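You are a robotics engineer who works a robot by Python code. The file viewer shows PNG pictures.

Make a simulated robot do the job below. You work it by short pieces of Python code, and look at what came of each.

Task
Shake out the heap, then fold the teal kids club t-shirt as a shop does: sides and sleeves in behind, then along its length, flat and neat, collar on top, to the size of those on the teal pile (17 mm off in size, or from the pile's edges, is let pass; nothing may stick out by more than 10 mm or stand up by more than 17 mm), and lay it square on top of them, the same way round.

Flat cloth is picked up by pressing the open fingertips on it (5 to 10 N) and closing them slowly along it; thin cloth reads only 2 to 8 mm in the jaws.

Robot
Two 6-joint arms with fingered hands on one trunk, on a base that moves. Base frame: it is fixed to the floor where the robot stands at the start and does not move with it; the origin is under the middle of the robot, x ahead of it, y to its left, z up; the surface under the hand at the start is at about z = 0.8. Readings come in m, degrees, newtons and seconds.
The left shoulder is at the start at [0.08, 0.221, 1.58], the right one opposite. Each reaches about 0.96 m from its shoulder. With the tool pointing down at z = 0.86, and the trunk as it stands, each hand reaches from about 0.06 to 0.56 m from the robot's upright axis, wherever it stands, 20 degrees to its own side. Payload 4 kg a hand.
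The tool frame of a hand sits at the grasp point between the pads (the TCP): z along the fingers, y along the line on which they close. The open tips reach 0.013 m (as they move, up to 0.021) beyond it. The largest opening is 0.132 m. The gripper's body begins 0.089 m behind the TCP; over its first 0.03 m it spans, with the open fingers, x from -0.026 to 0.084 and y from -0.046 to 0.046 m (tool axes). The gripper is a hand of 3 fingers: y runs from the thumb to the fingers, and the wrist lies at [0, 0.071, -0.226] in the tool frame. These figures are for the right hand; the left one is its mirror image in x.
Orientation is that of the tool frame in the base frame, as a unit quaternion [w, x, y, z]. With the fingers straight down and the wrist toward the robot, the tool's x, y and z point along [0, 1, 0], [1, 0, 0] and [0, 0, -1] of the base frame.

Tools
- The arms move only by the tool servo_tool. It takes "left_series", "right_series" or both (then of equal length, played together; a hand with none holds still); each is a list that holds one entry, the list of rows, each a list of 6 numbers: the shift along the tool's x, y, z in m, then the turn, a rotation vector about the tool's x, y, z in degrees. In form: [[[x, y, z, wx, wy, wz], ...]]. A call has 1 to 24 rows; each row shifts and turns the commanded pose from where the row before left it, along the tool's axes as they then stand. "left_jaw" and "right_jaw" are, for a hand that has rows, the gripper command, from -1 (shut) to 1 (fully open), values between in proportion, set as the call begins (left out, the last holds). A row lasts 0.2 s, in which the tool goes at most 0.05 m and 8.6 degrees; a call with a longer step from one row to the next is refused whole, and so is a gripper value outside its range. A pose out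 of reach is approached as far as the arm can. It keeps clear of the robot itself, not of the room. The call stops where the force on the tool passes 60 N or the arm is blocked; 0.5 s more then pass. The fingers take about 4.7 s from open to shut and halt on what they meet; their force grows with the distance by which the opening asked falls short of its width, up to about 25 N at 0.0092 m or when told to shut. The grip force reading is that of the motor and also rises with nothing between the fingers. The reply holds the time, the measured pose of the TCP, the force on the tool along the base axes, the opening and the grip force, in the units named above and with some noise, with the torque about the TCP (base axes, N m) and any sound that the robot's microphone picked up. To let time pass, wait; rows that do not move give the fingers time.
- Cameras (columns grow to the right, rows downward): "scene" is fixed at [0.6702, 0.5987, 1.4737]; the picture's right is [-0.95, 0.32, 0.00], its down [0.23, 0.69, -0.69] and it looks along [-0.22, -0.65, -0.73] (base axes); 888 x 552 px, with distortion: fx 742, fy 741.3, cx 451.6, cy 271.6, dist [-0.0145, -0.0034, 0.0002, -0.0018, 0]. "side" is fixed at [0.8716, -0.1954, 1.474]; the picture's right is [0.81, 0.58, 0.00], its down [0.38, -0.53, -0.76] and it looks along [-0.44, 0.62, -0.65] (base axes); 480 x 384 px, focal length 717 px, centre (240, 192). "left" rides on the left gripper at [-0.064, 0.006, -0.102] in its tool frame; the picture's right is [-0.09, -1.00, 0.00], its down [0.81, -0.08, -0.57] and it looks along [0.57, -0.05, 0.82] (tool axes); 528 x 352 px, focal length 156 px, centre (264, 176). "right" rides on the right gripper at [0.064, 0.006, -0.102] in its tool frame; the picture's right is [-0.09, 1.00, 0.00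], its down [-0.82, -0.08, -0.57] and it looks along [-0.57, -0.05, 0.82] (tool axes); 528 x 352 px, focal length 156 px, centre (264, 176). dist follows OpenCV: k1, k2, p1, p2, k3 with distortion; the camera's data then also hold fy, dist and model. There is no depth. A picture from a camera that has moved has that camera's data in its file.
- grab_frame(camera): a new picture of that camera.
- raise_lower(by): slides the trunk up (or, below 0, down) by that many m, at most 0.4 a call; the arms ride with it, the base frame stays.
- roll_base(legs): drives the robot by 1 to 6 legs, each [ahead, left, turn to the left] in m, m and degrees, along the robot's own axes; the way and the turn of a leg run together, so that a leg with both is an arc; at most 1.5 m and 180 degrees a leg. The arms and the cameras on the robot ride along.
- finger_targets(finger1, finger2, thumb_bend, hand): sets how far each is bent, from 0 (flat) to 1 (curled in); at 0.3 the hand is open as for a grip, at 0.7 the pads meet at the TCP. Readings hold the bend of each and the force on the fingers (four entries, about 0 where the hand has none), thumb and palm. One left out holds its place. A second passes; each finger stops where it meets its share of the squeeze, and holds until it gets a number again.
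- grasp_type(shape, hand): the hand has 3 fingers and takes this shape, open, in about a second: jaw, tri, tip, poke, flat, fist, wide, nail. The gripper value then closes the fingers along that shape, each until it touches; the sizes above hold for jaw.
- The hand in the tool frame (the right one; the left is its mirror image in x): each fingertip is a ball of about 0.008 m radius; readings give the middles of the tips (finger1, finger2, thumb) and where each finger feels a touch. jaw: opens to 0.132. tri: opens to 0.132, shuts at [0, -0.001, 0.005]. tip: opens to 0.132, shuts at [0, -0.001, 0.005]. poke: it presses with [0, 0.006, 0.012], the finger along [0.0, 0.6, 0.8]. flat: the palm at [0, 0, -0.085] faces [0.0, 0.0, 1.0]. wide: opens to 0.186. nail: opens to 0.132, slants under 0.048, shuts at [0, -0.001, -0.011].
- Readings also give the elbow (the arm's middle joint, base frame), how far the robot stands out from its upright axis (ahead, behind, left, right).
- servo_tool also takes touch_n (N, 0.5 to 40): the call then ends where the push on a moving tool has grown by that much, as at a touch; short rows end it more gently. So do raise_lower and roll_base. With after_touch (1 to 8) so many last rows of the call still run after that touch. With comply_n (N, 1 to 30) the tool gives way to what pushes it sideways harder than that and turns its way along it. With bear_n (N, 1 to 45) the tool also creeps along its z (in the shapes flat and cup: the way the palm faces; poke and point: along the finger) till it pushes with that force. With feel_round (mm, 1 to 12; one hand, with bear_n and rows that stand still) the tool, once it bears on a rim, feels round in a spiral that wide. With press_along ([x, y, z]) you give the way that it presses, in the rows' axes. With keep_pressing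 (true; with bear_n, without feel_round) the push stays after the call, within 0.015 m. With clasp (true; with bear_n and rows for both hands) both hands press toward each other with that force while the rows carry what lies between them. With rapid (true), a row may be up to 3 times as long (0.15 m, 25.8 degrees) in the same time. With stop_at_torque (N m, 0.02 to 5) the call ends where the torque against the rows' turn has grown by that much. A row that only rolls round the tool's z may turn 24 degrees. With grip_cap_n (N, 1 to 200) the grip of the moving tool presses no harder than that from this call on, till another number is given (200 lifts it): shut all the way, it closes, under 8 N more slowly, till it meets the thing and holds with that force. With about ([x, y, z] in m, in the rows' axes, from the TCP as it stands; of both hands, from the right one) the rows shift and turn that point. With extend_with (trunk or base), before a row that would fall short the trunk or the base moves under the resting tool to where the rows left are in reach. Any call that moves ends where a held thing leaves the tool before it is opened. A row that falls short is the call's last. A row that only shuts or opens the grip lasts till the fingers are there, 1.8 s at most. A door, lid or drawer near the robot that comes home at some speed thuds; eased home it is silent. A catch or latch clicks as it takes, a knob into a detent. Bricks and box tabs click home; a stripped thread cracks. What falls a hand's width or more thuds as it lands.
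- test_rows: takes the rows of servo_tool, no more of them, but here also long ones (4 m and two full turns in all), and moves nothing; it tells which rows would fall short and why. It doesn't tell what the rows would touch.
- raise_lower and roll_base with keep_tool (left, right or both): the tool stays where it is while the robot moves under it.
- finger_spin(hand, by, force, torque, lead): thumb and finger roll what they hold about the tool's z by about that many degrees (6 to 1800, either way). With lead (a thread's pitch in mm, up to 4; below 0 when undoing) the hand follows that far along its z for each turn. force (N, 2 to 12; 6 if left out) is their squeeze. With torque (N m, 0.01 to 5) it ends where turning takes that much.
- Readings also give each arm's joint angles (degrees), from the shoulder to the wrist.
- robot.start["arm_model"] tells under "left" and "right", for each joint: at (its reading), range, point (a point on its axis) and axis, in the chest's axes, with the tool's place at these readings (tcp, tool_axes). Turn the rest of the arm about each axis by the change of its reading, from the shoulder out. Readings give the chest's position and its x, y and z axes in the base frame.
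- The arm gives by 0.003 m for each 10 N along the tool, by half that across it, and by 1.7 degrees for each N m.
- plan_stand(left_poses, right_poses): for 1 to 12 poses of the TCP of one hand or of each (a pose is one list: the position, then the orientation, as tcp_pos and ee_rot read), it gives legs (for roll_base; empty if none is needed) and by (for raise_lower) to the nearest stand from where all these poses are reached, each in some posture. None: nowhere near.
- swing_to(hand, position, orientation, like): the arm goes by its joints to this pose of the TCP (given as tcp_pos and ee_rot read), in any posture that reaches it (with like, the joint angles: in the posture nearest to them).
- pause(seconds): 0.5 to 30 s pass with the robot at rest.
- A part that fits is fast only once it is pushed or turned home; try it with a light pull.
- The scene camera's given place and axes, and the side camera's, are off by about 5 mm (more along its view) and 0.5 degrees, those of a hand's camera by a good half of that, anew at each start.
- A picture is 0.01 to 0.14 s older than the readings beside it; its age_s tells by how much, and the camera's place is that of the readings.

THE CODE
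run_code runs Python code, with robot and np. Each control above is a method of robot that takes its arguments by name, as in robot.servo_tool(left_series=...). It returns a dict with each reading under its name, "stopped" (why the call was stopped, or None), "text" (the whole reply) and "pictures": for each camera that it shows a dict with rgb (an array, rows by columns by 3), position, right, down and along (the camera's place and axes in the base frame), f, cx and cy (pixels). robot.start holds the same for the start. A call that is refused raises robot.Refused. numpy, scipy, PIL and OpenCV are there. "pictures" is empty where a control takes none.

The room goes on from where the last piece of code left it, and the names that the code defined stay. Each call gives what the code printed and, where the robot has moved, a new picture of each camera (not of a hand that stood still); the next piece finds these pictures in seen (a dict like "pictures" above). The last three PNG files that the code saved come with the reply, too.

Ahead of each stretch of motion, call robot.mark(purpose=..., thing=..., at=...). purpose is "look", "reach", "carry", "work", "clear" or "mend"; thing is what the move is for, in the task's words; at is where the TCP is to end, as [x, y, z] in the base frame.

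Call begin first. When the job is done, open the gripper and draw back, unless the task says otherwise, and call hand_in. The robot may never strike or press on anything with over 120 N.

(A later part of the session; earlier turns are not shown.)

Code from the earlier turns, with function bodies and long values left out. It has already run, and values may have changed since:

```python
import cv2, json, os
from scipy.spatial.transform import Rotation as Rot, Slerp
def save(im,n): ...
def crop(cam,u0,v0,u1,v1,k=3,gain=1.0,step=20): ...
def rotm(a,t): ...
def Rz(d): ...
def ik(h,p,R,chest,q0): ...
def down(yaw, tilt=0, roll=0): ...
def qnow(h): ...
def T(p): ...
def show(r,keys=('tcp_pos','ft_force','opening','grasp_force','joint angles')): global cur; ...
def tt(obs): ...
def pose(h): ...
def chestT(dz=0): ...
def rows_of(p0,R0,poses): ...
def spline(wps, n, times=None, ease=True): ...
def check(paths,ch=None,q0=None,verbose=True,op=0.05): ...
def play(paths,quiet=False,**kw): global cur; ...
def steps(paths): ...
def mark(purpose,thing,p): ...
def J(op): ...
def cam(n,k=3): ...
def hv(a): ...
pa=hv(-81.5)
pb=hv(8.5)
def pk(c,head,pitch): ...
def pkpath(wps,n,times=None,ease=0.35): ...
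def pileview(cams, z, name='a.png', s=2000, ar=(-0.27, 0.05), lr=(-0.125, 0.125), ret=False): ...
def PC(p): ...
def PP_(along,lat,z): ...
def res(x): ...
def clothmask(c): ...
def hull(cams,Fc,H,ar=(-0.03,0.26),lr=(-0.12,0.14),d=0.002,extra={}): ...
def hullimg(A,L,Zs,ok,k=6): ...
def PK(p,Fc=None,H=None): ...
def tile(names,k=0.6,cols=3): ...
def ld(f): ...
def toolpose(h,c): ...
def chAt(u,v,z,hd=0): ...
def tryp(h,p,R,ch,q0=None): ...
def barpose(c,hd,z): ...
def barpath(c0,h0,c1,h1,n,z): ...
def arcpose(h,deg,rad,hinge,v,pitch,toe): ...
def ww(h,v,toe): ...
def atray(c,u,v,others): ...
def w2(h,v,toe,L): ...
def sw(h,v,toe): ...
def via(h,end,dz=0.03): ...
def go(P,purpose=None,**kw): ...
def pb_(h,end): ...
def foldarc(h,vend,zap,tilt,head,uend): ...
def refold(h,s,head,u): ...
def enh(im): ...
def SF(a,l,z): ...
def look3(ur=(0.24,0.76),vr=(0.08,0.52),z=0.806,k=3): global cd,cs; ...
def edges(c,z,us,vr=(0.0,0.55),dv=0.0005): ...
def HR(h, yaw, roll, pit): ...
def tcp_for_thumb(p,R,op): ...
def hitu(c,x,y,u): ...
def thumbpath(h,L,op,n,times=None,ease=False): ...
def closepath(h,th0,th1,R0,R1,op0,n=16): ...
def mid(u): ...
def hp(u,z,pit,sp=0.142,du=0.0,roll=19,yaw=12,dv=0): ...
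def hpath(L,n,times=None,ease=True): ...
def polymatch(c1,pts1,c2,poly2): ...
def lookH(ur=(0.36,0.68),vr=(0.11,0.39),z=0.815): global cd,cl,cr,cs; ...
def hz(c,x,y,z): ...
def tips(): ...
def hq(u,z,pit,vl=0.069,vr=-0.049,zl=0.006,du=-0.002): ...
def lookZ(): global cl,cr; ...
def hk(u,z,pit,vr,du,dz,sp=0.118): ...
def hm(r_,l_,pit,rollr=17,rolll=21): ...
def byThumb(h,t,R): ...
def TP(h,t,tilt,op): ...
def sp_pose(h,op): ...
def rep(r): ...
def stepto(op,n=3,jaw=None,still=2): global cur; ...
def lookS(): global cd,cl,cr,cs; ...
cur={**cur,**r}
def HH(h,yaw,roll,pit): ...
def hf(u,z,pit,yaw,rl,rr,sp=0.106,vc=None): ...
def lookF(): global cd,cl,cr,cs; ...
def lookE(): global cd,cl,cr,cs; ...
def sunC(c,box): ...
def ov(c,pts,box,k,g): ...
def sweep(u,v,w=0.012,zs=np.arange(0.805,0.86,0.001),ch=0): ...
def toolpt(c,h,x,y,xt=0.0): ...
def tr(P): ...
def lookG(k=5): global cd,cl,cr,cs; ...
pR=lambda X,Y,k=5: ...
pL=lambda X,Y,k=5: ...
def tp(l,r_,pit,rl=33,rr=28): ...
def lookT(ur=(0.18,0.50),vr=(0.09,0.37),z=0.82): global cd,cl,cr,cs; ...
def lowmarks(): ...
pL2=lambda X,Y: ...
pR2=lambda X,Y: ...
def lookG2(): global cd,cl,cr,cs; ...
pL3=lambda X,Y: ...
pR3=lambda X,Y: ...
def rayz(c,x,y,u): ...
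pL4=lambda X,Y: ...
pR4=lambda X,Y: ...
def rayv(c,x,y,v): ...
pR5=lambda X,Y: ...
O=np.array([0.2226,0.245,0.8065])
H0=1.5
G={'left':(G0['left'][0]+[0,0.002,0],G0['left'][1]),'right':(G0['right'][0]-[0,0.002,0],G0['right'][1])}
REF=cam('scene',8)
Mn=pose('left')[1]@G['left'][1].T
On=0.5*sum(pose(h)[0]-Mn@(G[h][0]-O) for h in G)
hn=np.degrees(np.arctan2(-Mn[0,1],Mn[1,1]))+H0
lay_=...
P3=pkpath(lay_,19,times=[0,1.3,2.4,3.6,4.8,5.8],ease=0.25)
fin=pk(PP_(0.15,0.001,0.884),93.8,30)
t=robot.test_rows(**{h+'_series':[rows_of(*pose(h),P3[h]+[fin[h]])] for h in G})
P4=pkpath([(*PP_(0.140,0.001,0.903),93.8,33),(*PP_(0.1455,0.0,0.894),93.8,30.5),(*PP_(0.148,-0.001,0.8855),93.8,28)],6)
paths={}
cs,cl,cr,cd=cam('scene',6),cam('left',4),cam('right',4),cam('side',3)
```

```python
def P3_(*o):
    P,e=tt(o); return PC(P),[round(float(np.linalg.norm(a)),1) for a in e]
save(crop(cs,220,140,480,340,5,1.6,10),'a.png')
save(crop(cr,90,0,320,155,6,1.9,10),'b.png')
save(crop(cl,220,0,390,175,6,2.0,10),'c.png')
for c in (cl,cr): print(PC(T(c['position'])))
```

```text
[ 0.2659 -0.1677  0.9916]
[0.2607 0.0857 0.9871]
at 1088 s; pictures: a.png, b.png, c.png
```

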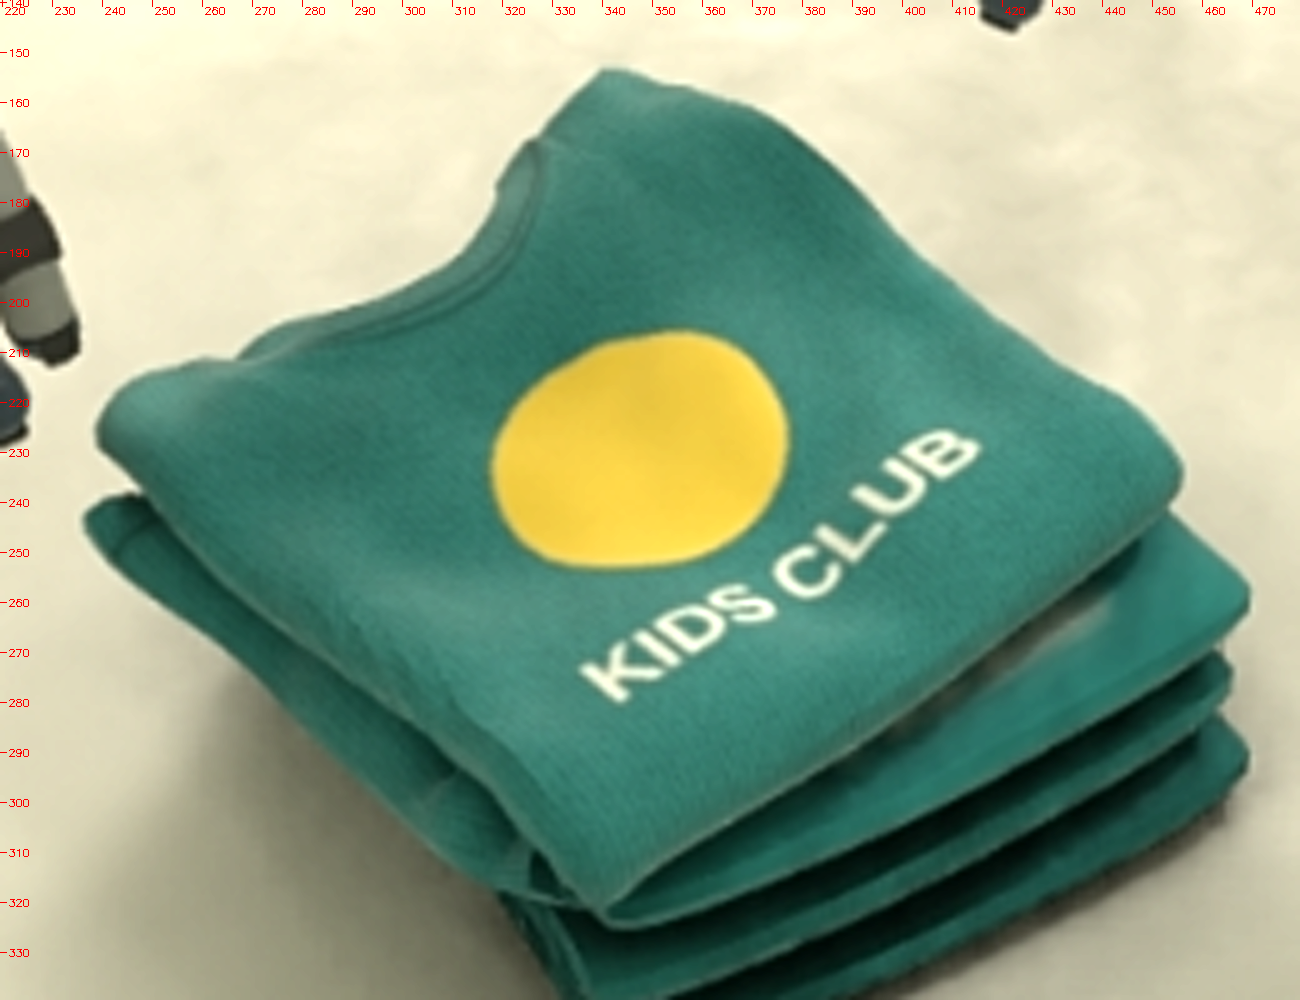

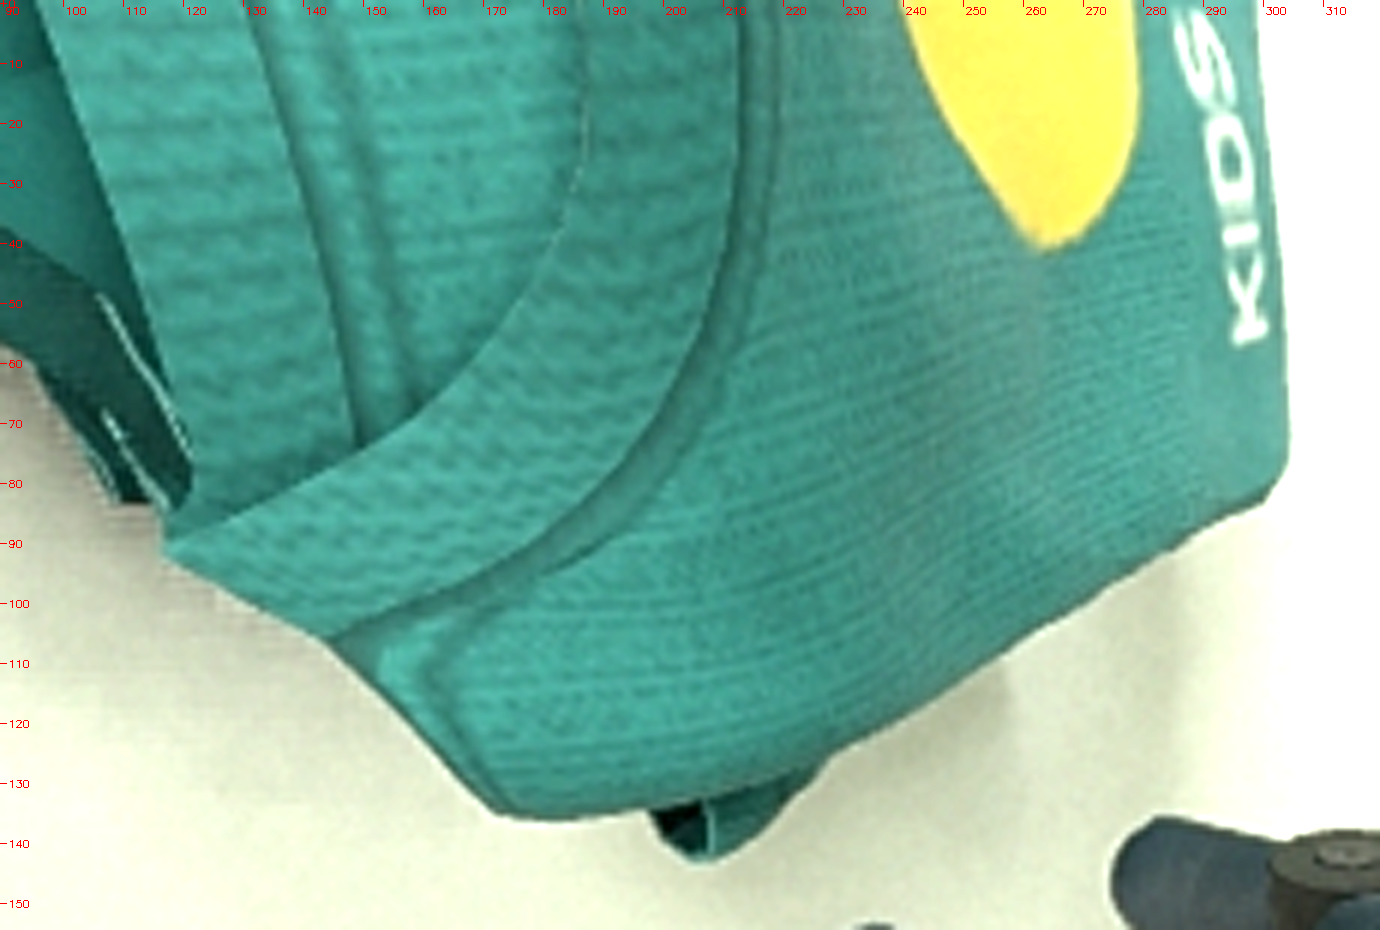

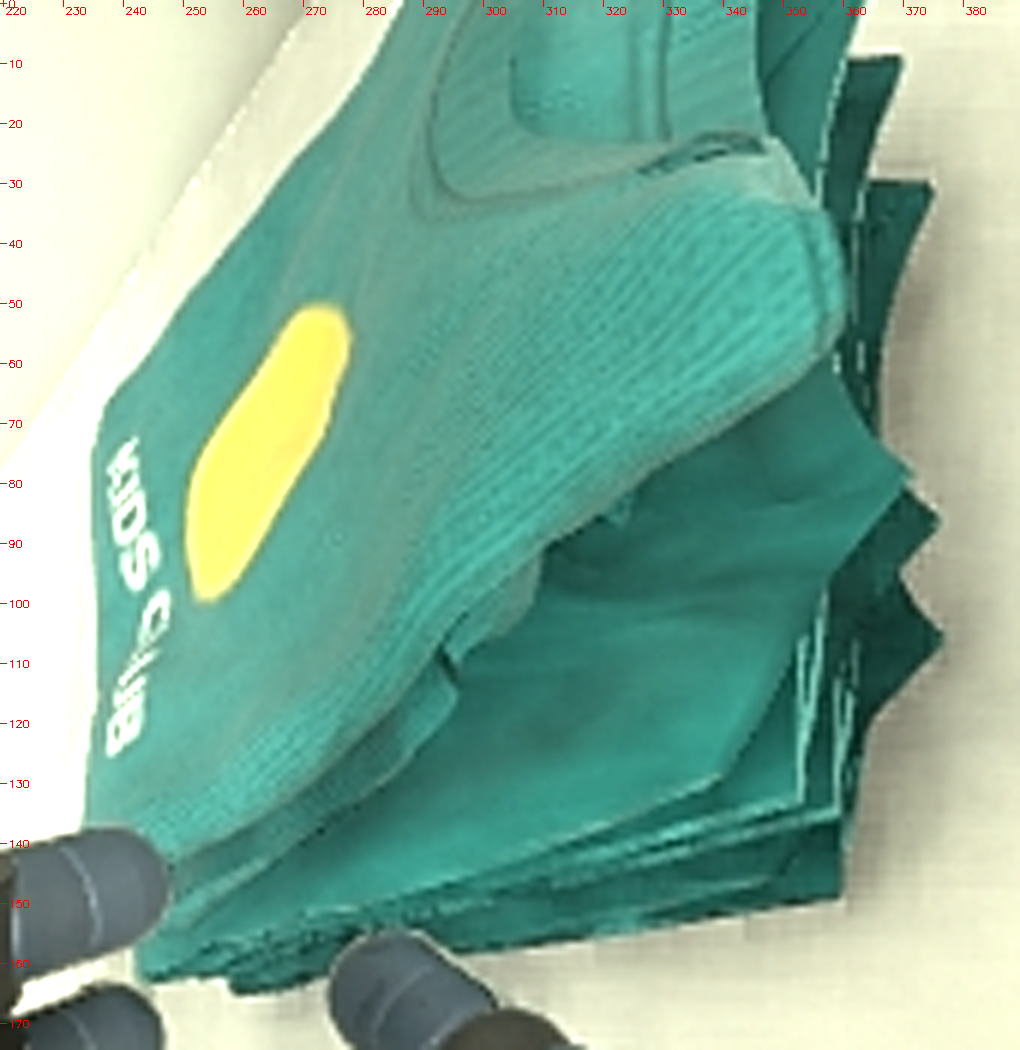

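```python
print('far hem corner',P3_((cs,236.5,243),(cr,207,141)))
print('far shoulder',P3_((cs,241,219),(cr,172,134)))
print('K top',P3_((cs,336,273),(cr,295,56)),'K bot',P3_((cs,343,279),(cr,300,55)))
print('K L',P3_((cs,339,276),(cl,240,74)),'B',P3_((cs,412,227),(cl,240,125)))
print('near shoulder',P3_((cs,341,153.5),(cl,359,54)))
print('near neck seam',P3_((cs,326,167),(cl,344,24)))
a=sunC(cs,(310,200,385,260)); b=sunC(cl,(245,45,285,105)); print('sun',P3_((cs,*a),(cl,*b)))
print('far sun edge',P3_((cs,318,235),(cr,263,41)))
def at(c,pts,z): return [PC(hz(c,x,y,z))[:2].round(3).tolist() for x,y in pts]
print('far neck tip',at(cr,[(117,91)],0.866),at(cr,[(117,91)],0.875))
print('far lower edge',at(cs,[(237,245),(260,266),(280,285),(300,303),(315,315),(330,321)],0.868))
print('far upper edge',at(cs,[(239,227),(262,254),(290,277),(315,298),(330,312)],0.884))
print('far upper edge R',at(cr,[(180,136),(225,126),(260,106),(299,84)],0.887))
print('fold',at(cs,[(341,320),(370,301),(400,283),(430,258),(455,238)],0.876))
print('near upper edge',at(cs,[(455,230),(440,217),(420,205),(400,187),(375,164),(350,156)],0.889))
print('near lower edge',at(cl,[(247,153),(265,142),(285,130),(295,115),(308,101),(323,86)],0.867))
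print('near upper edge L',at(cl,[(250,143),(272,127),(295,102),(320,82),(350,64)],0.882))
print('pile near edge L',at(cl,[(243,160),(290,146),(338,130),(369,79)],0.853))
```

```text
far hem corner (array([0.1772, 0.1272, 0.8679]), [0.1, 0.2])
far shoulder (array([0.2065, 0.1093, 0.8742]), [1.5, 2.6])
K top (array([0.0442, 0.0651, 0.8947]), [0.4, 0.4]) K bot (array([0.0312, 0.0638, 0.8958]), [0.5, 0.5])
K L (array([0.0403, 0.0653, 0.8945]), [1.6, 1.1]) B (array([ 0.0601, -0.0421,  0.8935]), [0.1, 0.1])
near shoulder (array([ 0.2312, -0.0478,  0.8855]), [3.5, 8.1])
near neck seam (array([ 0.2205, -0.0163,  0.8873]), [0.0, 0.1])
sun (array([0.1051, 0.0193, 0.8873]), [1.9, 1.7])
far sun edge (array([0.1091, 0.0547, 0.893 ]), [2.0, 3.3])
far neck tip [[0.222, 0.083]] [[0.225, 0.083]]
far lower edge [[0.174, 0.128], [0.127, 0.121], [0.087, 0.115], [0.051, 0.109], [0.026, 0.103], [0.01, 0.094]]
far upper edge [[0.183, 0.118], [0.127, 0.115], [0.077, 0.105], [0.034, 0.097], [0.008, 0.093]]
far upper edge R [[0.209, 0.111], [0.17, 0.115], [0.116, 0.108], [0.011, 0.096]]
fold [[-0.002, 0.086], [0.004, 0.048], [0.008, 0.008], [0.021, -0.041], [0.032, -0.083]]
near upper edge [[0.032, -0.082], [0.06, -0.081], [0.091, -0.073], [0.133, -0.071], [0.189, -0.069], [0.221, -0.051]]
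near lower edge [[0.043, -0.077], [0.094, -0.073], [0.135, -0.07], [0.151, -0.056], [0.17, -0.048], [0.188, -0.041]]
near upper edge L [[0.076, -0.074], [0.127, -0.068], [0.164, -0.054], [0.194, -0.05], [0.221, -0.052]]
pile near edge L [[0.005, -0.078], [0.131, -0.086], [0.195, -0.088], [0.224, -0.05]]
at 1088 s; pictures: none, as the robot has not moved
```

```python
def fence(h,th,fi,z,op,lean=0):
    # th, fi: (along,lat) of thumb and inner finger centres; tips level at z; lean>0: body leans away from the packet
    s=1 if h=='right' else -1
    t=PP_(*th,z); f=PP_(*fi,z); d=f-t
    hd=np.degrees(np.arctan2(d[1],d[0]))-s*np.degrees(np.arctan2(0.012,op+0.017))
    R=rotm(hv(hd),s*np.radians(lean))@down(hd,0)
    return (tcp_for_thumb(t,R,op),R)
def chk(h,pR,op):
    p,R=pR; s=1 if h=='right' else -1
    return [PC(p+R@np.array(a)).tolist() for a in ([0,-(op/2+0.009),0.004],[s*0.012,op/2+0.008,0.005],[-s*0.012,op/2+0.008,0.005],[0,0,-0.1])]
for lean in (0,-8,8):
    FR0=fence('right',(0.160,0.140),(0.085,0.130),0.869,0.058,lean); FR1=fence('right',(0.163,0.0955),(0.088,0.0965),0.8745,0.058,lean)
    FL0=fence('left',(0.125,-0.090),(0.058,-0.098),0.876,0.05,lean); FL1=fence('left',(0.097,-0.098),(0.030,-0.0965),0.875,0.05,lean)
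    print('lean',lean,chk('right',FR0,0.058),chk('left',FL1,0.05))
    for dz in (0,-0.08,-0.16):
        out=[]
        for h,pR in (('right',FR0),('right',FR1),('left',FL0),('left',FL1)):
            q,e=ik(h,*pR,chestT(dz),qnow(h)); out.append((q.round().astype(int).tolist(),round(float(e),3)))
        print(' ',dz,out)
```

```text
lean 0 [[0.16, 0.14, 0.869], [0.0847, 0.13, 0.868], [0.0853, 0.154, 0.868], [0.122, 0.141, 0.973]] [[0.097, -0.098, 0.875], [0.029, -0.0965, 0.874], [0.0327, -0.1202, 0.874], [0.0634, -0.1032, 0.979]]
  0 [([-40, 54, 12, -30, -87, -45], 0.032), ([-41, 54, 12, -26, -94, -38], 0.014), ([0, -20, 116, 38, -82, 110], 0.0), ([7, -19, 115, 40, -92, 98], 0.0)]
  -0.08 [([-40, 60, 12, -31, -97, -49], 0.007), ([-41, 49, 35, -28, -113, -47], 0.0), ([0, -18, 128, 37, -93, 118], 0.0), ([7, -17, 127, 41, -102, 107], 0.0)]
  -0.16 [([-40, 55, 37, -34, -115, -60], 0.0), ([-41, 65, 15, -28, -115, -47], 0.028), ([0, -13, 139, 39, -105, 128], 0.0), ([7, -12, 138, 44, -113, 118], 0.0)]
lean -8 [[0.16, 0.14, 0.869], [0.0847, 0.1302, 0.8663], [0.0853, 0.154, 0.8697], [0.1216, 0.1265, 0.972]] [[0.097, -0.098, 0.875], [0.029, -0.0967, 0.8723], [0.0327, -0.1202, 0.8757], [0.0612, -0.0889, 0.978]]
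  0 [([-41, 54, 12, -34, -86, -39], 0.018), ([-43, 53, 12, -30, -93, -32], 0.003), ([2, -15, 112, 40, -90, 113], 0.0), ([7, -14, 111, 41, -98, 103], 0.0)]
  -0.08 [([-41, 50, 32, -35, -103, -49], 0.0), ([-43, 43, 47, -33, -115, -45], 0.0), ([2, -14, 124, 41, -100, 122], 0.0), ([7, -12, 123, 43, -109, 113], 0.0)]
  -0.16 [([-41, 48, 50, -38, -115, -59], 0.003), ([-43, 63, 18, -33, -115, -42], 0.04), ([2, -9, 134, 44, -111, 133], 0.0), ([7, -10, 134, 46, -115, 123], 0.013)]
lean 8 [[0.16, 0.14, 0.869], [0.0847, 0.1299, 0.8697], [0.0853, 0.1537, 0.8663], [0.1224, 0.1555, 0.972]] [[0.097, -0.098, 0.875], [0.0289, -0.0965, 0.8757], [0.0326, -0.1199, 0.8723], [0.0656, -0.1175, 0.978]]
  0 [([-38, 55, 12, -27, -88, -50], 0.047), ([-39, 55, 12, -22, -95, -43], 0.028), ([-3, -25, 119, 35, -73, 106], 0.0), ([6, -24, 118, 39, -84, 92], 0.0)]
  -0.08 [([-38, 61, 12, -27, -98, -54], 0.023), ([-39, 61, 12, -23, -106, -47], 0.004), ([-3, -24, 132, 34, -84, 114], 0.0), ([6, -23, 131, 39, -94, 101], 0.0)]
  -0.16 [([-38, 67, 12, -28, -107, -58], 0.005), ([-39, 72, 2, -23, -110, -48], 0.012), ([-3, -19, 142, 34, -98, 123], 0.0), ([6, -18, 142, 41, -106, 111], 0.0)]
at 1088 s; pictures: none, as the robot has not moved
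```

```python
lean=0
FR0=fence('right',(0.160,0.140),(0.085,0.130),0.869,0.058,lean); FR1=fence('right',(0.163,0.0955),(0.088,0.0965),0.8745,0.058,lean)
FL0=fence('left',(0.125,-0.090),(0.058,-0.098),0.876,0.05,lean); FL1=fence('left',(0.097,-0.098),(0.030,-0.0965),0.875,0.05,lean)
c0,R0=chestT(); print(c0)
for dv in (0.08,0.14,0.2):
  for dh in (0,12):
    for dz in (0,-0.04):
        out=[]
        for h,pR in (('right',FR0),('right',FR1),('left',FL0),('left',FL1)):
            q,e=ik(h,*pR,(c0+[0,dv,dz],Rz(dh)@R0),qnow(h)); out.append((q.round().astype(int).tolist(),round(float(e),3)))
        print(dv,dh,dz,out)
```

```text
[ 0.09332175 -0.30183794  1.4713    ]
0.08 0 0 [([-34, 53, 12, -33, -89, -50], 0.003), ([-35, 39, 40, -30, -106, -50], 0.0), ([-18, -18, 115, 32, -72, 125], 0.0), ([-11, -19, 115, 37, -81, 112], 0.0)]
0.08 0 -0.04 [([-34, 45, 36, -34, -102, -58], 0.0), ([-35, 37, 51, -31, -114, -54], 0.0), ([-18, -18, 121, 31, -78, 128], 0.0), ([-11, -18, 121, 36, -86, 116], 0.0)]
0.08 12 0 [([-23, 34, 49, -34, -104, -59], 0.0), ([-24, 28, 60, -31, -114, -53], 0.0), ([-29, -11, 109, 32, -74, 125], 0.0), ([-23, -11, 109, 37, -81, 113], 0.0)]
0.08 12 -0.04 [([-23, 32, 58, -35, -111, -64], 0.0), ([-24, 26, 68, -33, -115, -58], 0.02), ([-29, -10, 115, 31, -80, 128], 0.0), ([-23, -11, 115, 36, -87, 117], 0.0)]
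0.14 0 0 [([-29, 38, 41, -35, -99, -62], 0.0), ([-30, 31, 55, -33, -109, -57], 0.0), ([-29, -15, 112, 27, -67, 136], 0.0), ([-23, -16, 113, 33, -74, 123], 0.0)]
0.14 0 -0.04 [([-29, 36, 52, -36, -106, -67], 0.0), ([-30, 30, 63, -35, -115, -62], 0.001), ([-29, -14, 118, 26, -73, 139], 0.0), ([-23, -16, 119, 32, -80, 126], 0.0)]
0.14 12 0 [([-18, 26, 61, -36, -105, -66], 0.0), ([-19, 21, 70, -34, -114, -60], 0.0), ([-39, -7, 105, 28, -69, 134], 0.0), ([-34, -9, 107, 34, -76, 122], 0.0)]
0.14 12 -0.04 [([-18, 26, 69, -37, -111, -71], 0.0), ([-18, 19, 78, -35, -115, -65], 0.018), ([-39, -7, 112, 27, -75, 137], 0.0), ([-34, -8, 113, 33, -81, 125], 0.0)]
0.2 0 0 [([-24, 31, 53, -37, -100, -69], 0.0), ([-25, 25, 64, -35, -109, -64], 0.0), ([-39, -9, 107, 22, -64, 145], 0.0), ([-34, -12, 109, 29, -69, 132], 0.0)]
0.2 0 -0.04 [([-24, 30, 62, -38, -106, -74], 0.0), ([-25, 24, 72, -37, -114, -69], 0.0), ([-39, -9, 114, 21, -70, 148], 0.0), ([-34, -11, 116, 28, -75, 136], 0.0)]
0.2 12 0 [([-12, 21, 69, -38, -104, -73], 0.0), ([-13, 16, 77, -36, -112, -67], 0.0), ([-48, -3, 101, 24, -65, 142], 0.0), ([-43, -5, 103, 30, -71, 130], 0.0)]
0.2 12 -0.04 [([-12, 21, 76, -39, -110, -77], 0.0), ([-12, 15, 84, -38, -115, -72], 0.01), ([-48, -2, 107, 23, -71, 145], 0.0), ([-43, -4, 109, 29, -77, 133], 0.0)]
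at 1088 s; pictures: none, as the robot has not moved
```

```python
mark('mend','teal kids club t-shirt',FR0[0])
r=robot.roll_base(legs=[[-0.004,0.13,0]]); show(r); print(chestT()[0],r['robot x, y, heading'])
for h in G: print(h,PC(pose(h)[0]))
def mid2(A,Bq,s): return Slerp([0,1],Rot.from_matrix([A,Bq]))(s).as_matrix()
pl,Rl=pose('left'); pr,Rr=pose('right')
UPv=np.array([0,0,1.])
P={'right':spline([(pr,Rr),(PP_(0.085,0.152,0.915),mid2(Rr,FR0[1],0.55)),(FR0[0]+0.003*pb+0.014*UPv,mid2(Rr,FR0[1],0.92)),FR0],14,times=[0,2,3.4,4.2]),
   'left':spline([(pl,Rl),(PP_(0.07,-0.125,0.918),mid2(Rl,FL0[1],0.55)),(FL0[0]-0.005*pb+0.014*UPv,mid2(Rl,FL0[1],0.92)),FL0],14,times=[0,2,3.4,4.2])}
steps(P); check(P); print(tr(P))
cs,cl,cr=cam('scene',4),cam('left',3),cam('right',3)
pileview([REF,cs,cl,cr],[0.853,0.878,0.878,0.878],'b.png',1500)
```

```text
t 1089.7 stopped None
  left uvz [ 0.4048 -0.0994  0.9266] {'ft_force': [1.6, -0.5, -1.8], 'opening': 0.0203, 'grasp_force': 0.2, 'joint angles': [-72.2, -18.2, 0.0, 109.1, -34.4, -87.6, 129.9]}
  right uvz [ 0.6808 -0.0873  0.9237] {'ft_force': [1.5, 1.3, 0.8], 'opening': 0.0221, 'grasp_force': 0.1, 'joint angles': [-15.7, 29.6, 0.0, 56.9, 17.7, -85.4, -81.3]}
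[ 0.08786833 -0.17563532  1.4713    ] [0.1235, -0.1534, 12.9]
left [ 0.0444 -0.1342  0.9266]
right [0.0505 0.142  0.9237]
right 14 max step 0.0159 6.32
left 14 max step 0.0125 8.65
right maxerr 0.0000 at 4 qmin [-30.  31.  34. -35. -99. -80.] qmax [-16.  42.  57.  15. -86. -59.] maxdq 5.9 end [-30.  42.  34. -35. -96. -59.]
left maxerr 0.0000 at 9 qmin [-70. -18. 111. -31. -87. 130.] qmax [-27. -15. 120.  28. -69. 136.] maxdq 7.0 end [-27. -15. 112.  28. -69. 133.]
arm gap [0.045 6.    2.    0.   ]
[]
at 1090 s; pictures: scene, right, left, side, b.png
```

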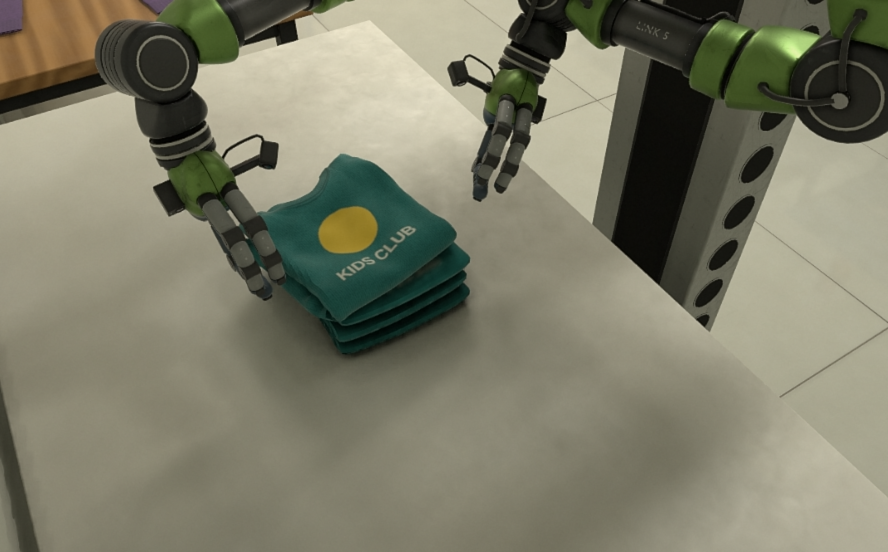

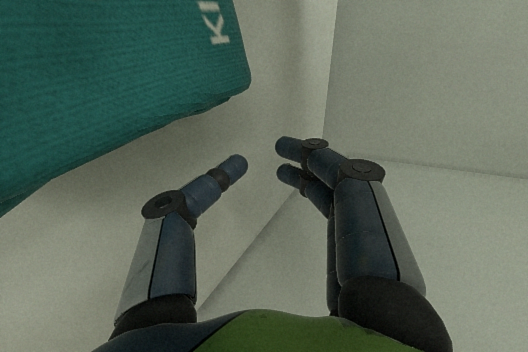

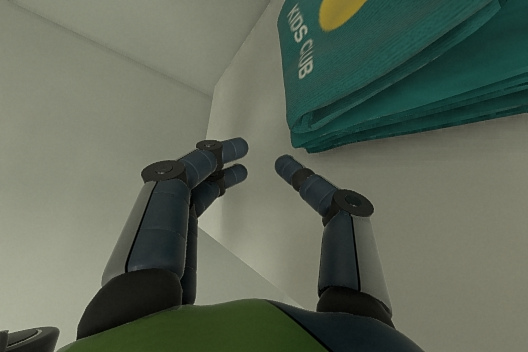

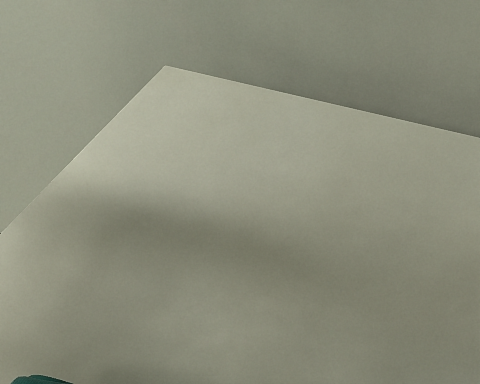

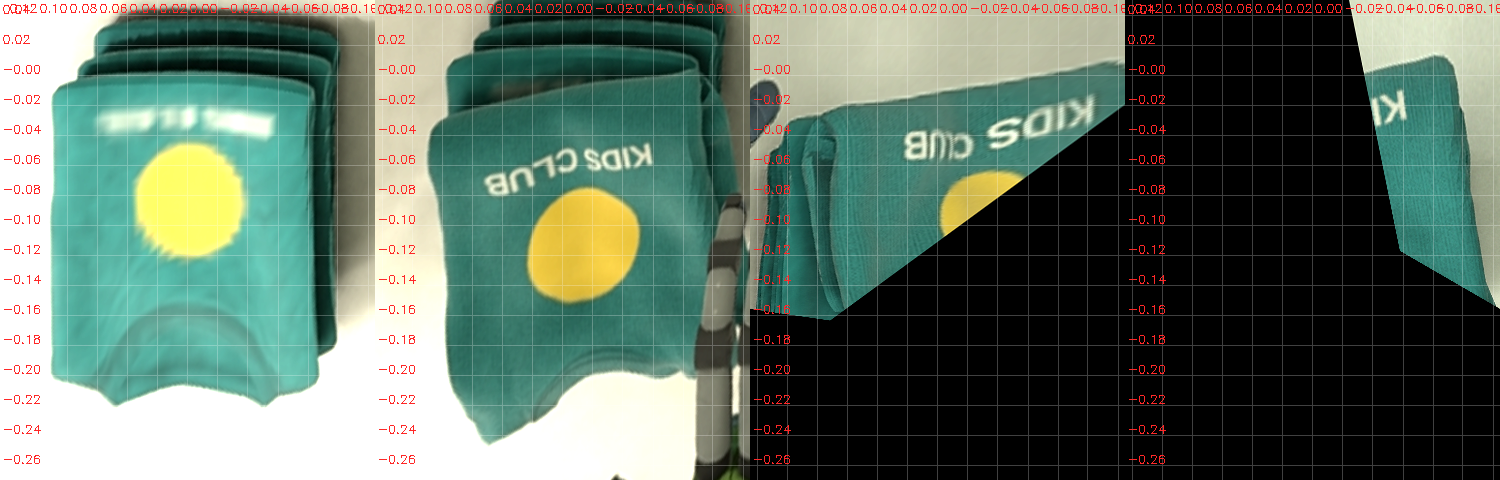

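```python
P={'right':spline([(pr,Rr),(PP_(0.085,0.155,0.917),mid2(Rr,FR0[1],0.55)),(FR0[0]+0.004*pb+0.014*UPv,mid2(Rr,FR0[1],0.92)),FR0],16,times=[0,2,3.4,4.2]),
   'left':spline([(pl,Rl),(PP_(0.07,-0.127,0.92),mid2(Rl,FL0[1],0.55)),(FL0[0]-0.006*pb+0.014*UPv,mid2(Rl,FL0[1],0.92)),FL0],16,times=[0,2,3.4,4.2])}
for h,op in (('right',0.058),('left',0.05)):
    A_=np.array([chk(h,w,op)[:2] for w in P[h]]); print(h,A_[::3].round(3).tolist())
r=go(P,'mend',left_jaw=J(0.05),right_jaw=J(0.058))
def tipsP():
    for h in ('left','right'):
        p,R=pose(h); print(h,[PC(p+R@np.array(t)).tolist() for t in cur[h+'_fingertips']],cur[h+'_finger forces'])
def lookP(z=0.88):
    global cs,cl,cr,cd
    cs,cl,cr=cam('scene',4),cam('left',3),cam('right',3)
    save(np.hstack([crop(cs,220,130,500,380,3,1.6),cv2.copyMakeBorder(np.vstack([crop(cl,100,0,428,187,2,2.0,40),crop(cr,100,0,428,187,2,1.8,40)]),0,2,0,0,0)]),'a.png')
    pileview([cs,cl,cr],[z]*3,'b.png',1900,ar=(-0.26,0.04),lr=(-0.14,0.13))
tipsP(); lookP()
```

```text
right [[[0.071, 0.144, 0.89], [0.028, 0.132, 0.951]], [[0.086, 0.151, 0.893], [0.033, 0.139, 0.945]], [[0.111, 0.155, 0.896], [0.045, 0.143, 0.933]], [[0.146, 0.149, 0.889], [0.073, 0.138, 0.906]], [[0.16, 0.143, 0.877], [0.085, 0.133, 0.88]], [[0.16, 0.14, 0.869], [0.085, 0.13, 0.868]]]
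left [[[0.064, -0.132, 0.897], [0.031, -0.122, 0.956]], [[0.077, -0.131, 0.9], [0.032, -0.12, 0.95]], [[0.095, -0.126, 0.902], [0.037, -0.117, 0.937]], [[0.117, -0.11, 0.896], [0.051, -0.108, 0.912]], [[0.125, -0.095, 0.884], [0.057, -0.1, 0.887]], [[0.125, -0.09, 0.876], [0.057, -0.098, 0.875]]]
right 16 max step 0.0147 5.53
left 16 max step 0.0117 7.57
right maxerr 0.0000 at 6 qmin [-30.  31.  34. -35. -99. -80.] qmax [-16.  42.  56.  15. -86. -59.] maxdq 5.1 end [-30.  42.  34. -35. -96. -59.]
left maxerr 0.0000 at 11 qmin [-70. -18. 110. -32. -87. 130.] qmax [-27. -15. 120.  28. -69. 136.] maxdq 6.1 end [-27. -15. 112.  28. -69. 133.]
arm gap [0.046 7.    1.    0.   ]
t 1093.3 stopped None
  left uvz [ 0.4424 -0.1442  0.8798] {'ft_force': [0.7, -0.2, 0.7], 'opening': 0.0494, 'grasp_force': 0.2, 'joint angles': [-27.3, -15.1, 0.0, 112.6, 27.7, -68.5, 133.7]}
  right uvz [ 0.6849 -0.1578  0.8733] {'ft_force': [0.4, 0.7, 0.3], 'opening': 0.0574, 'grasp_force': 0.1, 'joint angles': [-30.3, 40.0, 0.0, 38.0, -34.8, -98.0, -60.2]}
  err right [0.0004 0.001  0.0003] 0.1
  err left [ 0.0002  0.0009 -0.0002] 0.4
left [[0.0559, -0.0985, 0.874], [0.0634, -0.121, 0.8736], [0.1244, -0.0893, 0.8754]] [0.0, 0.0, 0.1, 0.1, 0.0, 0.0]
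right [[0.0835, 0.1307, 0.8682], [0.0843, 0.1546, 0.8678], [0.1592, 0.1405, 0.8689]] [0.0, 0.0, 0.1, 0.1, 0.1, 0.0]
at 1093 s; pictures: scene, right, left, side, a.png, b.png
```

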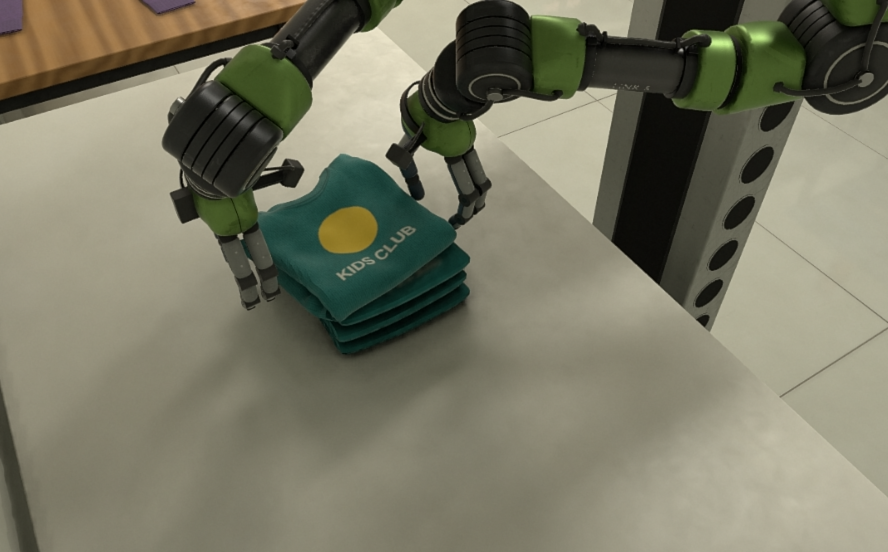

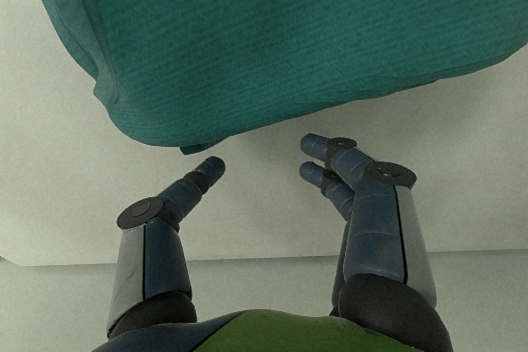

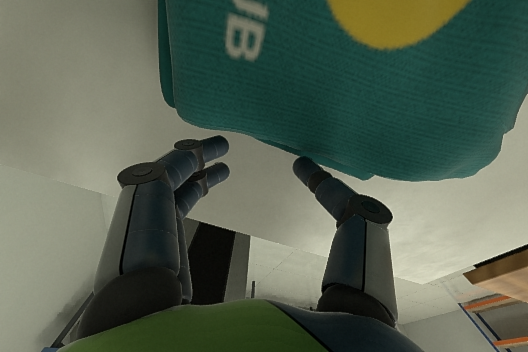

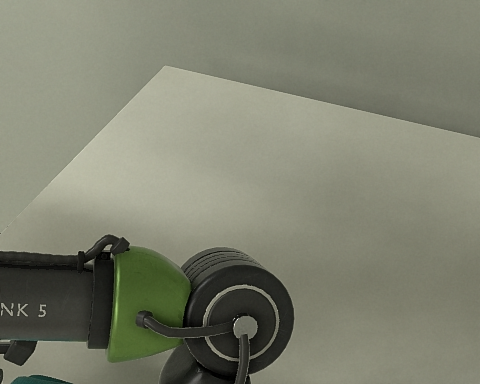

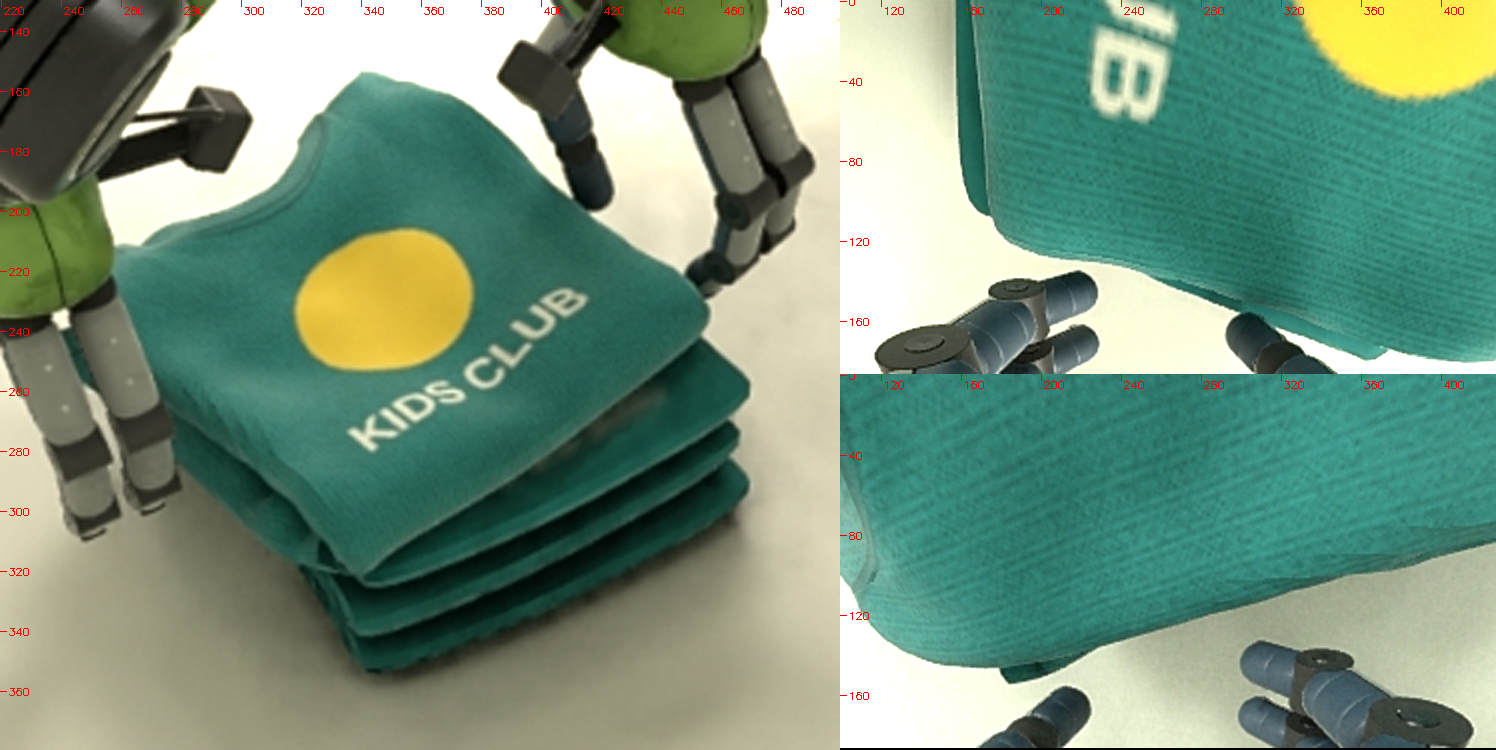

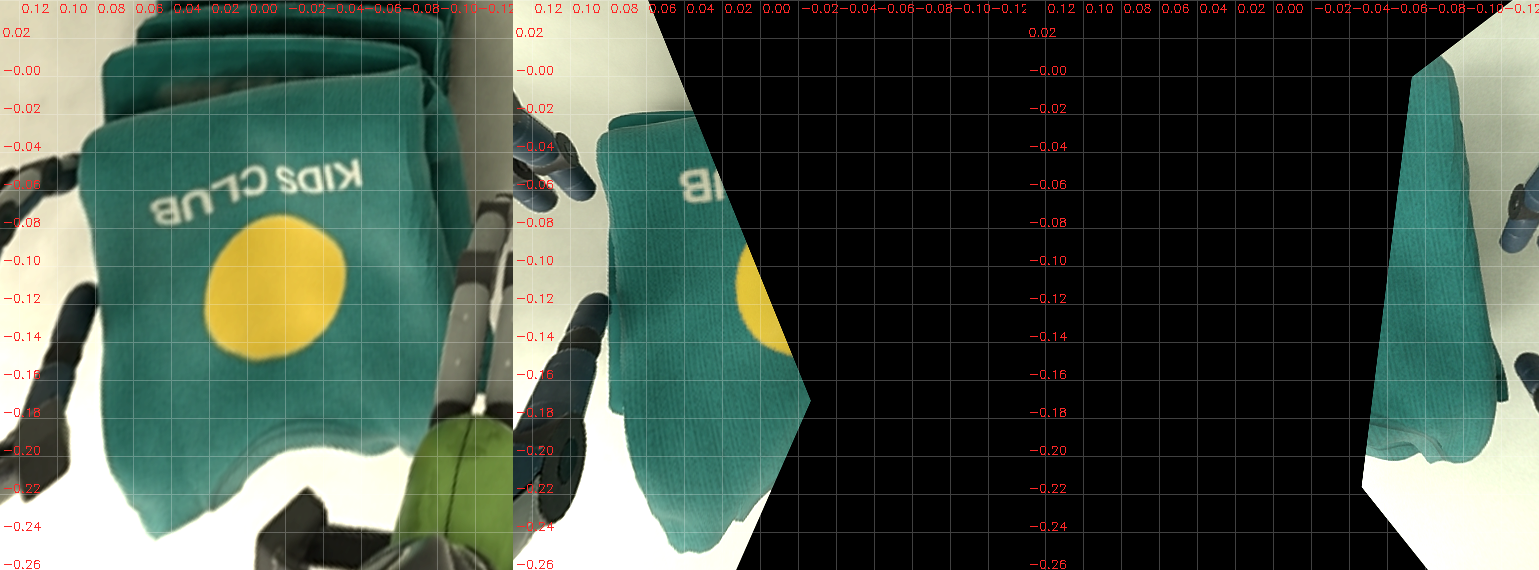

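```python
def fpath(WR,WL,n,times=None):
    return {'right':spline([pose('right')]+[fence('right',*w,0.0574) for w in WR],n,times),'left':spline([pose('left')]+[fence('left',*w,0.0494) for w in WL],n,times)}
P=fpath([((0.160,0.131),(0.085,0.121),0.870),((0.1615,0.113),(0.0865,0.109),0.8725)],[((0.125,-0.078),(0.057,-0.086),0.8765),((0.111,-0.087),(0.043,-0.090),0.8765)],12,times=[0,1,2.6])
r=go(P,'mend'); tipsP(); lookP()
```

```text
right 12 max step 0.0028 0.82
left 12 max step 0.0029 0.76
right maxerr 0.0000 at 4 qmin [ -31.   36.   35.  -35. -104.  -60.] qmax [-30.  41.  46. -33. -97. -58.] maxdq 2.7 end [ -31.   36.   46.  -33. -104.  -58.]
left maxerr 0.0000 at 7 qmin [-27. -14. 111.  28. -73. 126.] qmax [-23. -13. 112.  32. -69. 133.] maxdq 1.1 end [-23. -14. 112.  32. -73. 126.]
arm gap [0.041 6.    2.    1.   ]
t 1096.1 stopped None
  left uvz [ 0.4466 -0.1305  0.8802] {'ft_force': [1.2, -0.2, 0.4], 'opening': 0.0494, 'grasp_force': 0.1, 'joint angles': [-23.4, -15.1, 0.0, 112.6, 31.6, -72.0, 126.3]}
  right uvz [ 0.6606 -0.1619  0.8757] {'ft_force': [0.7, 0.4, 0.5], 'opening': 0.0574, 'grasp_force': 0.0, 'joint angles': [-30.9, 35.0, 0.0, 47.3, -33.6, -104.7, -58.3]}
  err right [-0.0001  0.0005 -0.0008] 0.3
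  err left [-0.0001 -0.     -0.0003] 0.4
left [[0.0427, -0.0909, 0.874], [0.0487, -0.1139, 0.8736], [0.1116, -0.0864, 0.8762]] [0.1, 0.0, 0.0, 0.0, 0.1, 0.0]
right [[0.0852, 0.1093, 0.8705], [0.0879, 0.1331, 0.87], [0.1615, 0.1129, 0.8714]] [0.0, 0.0, 0.1, 0.0, 0.0, 0.0]
at 1096 s; pictures: scene, right, left, side, a.png, b.png
```

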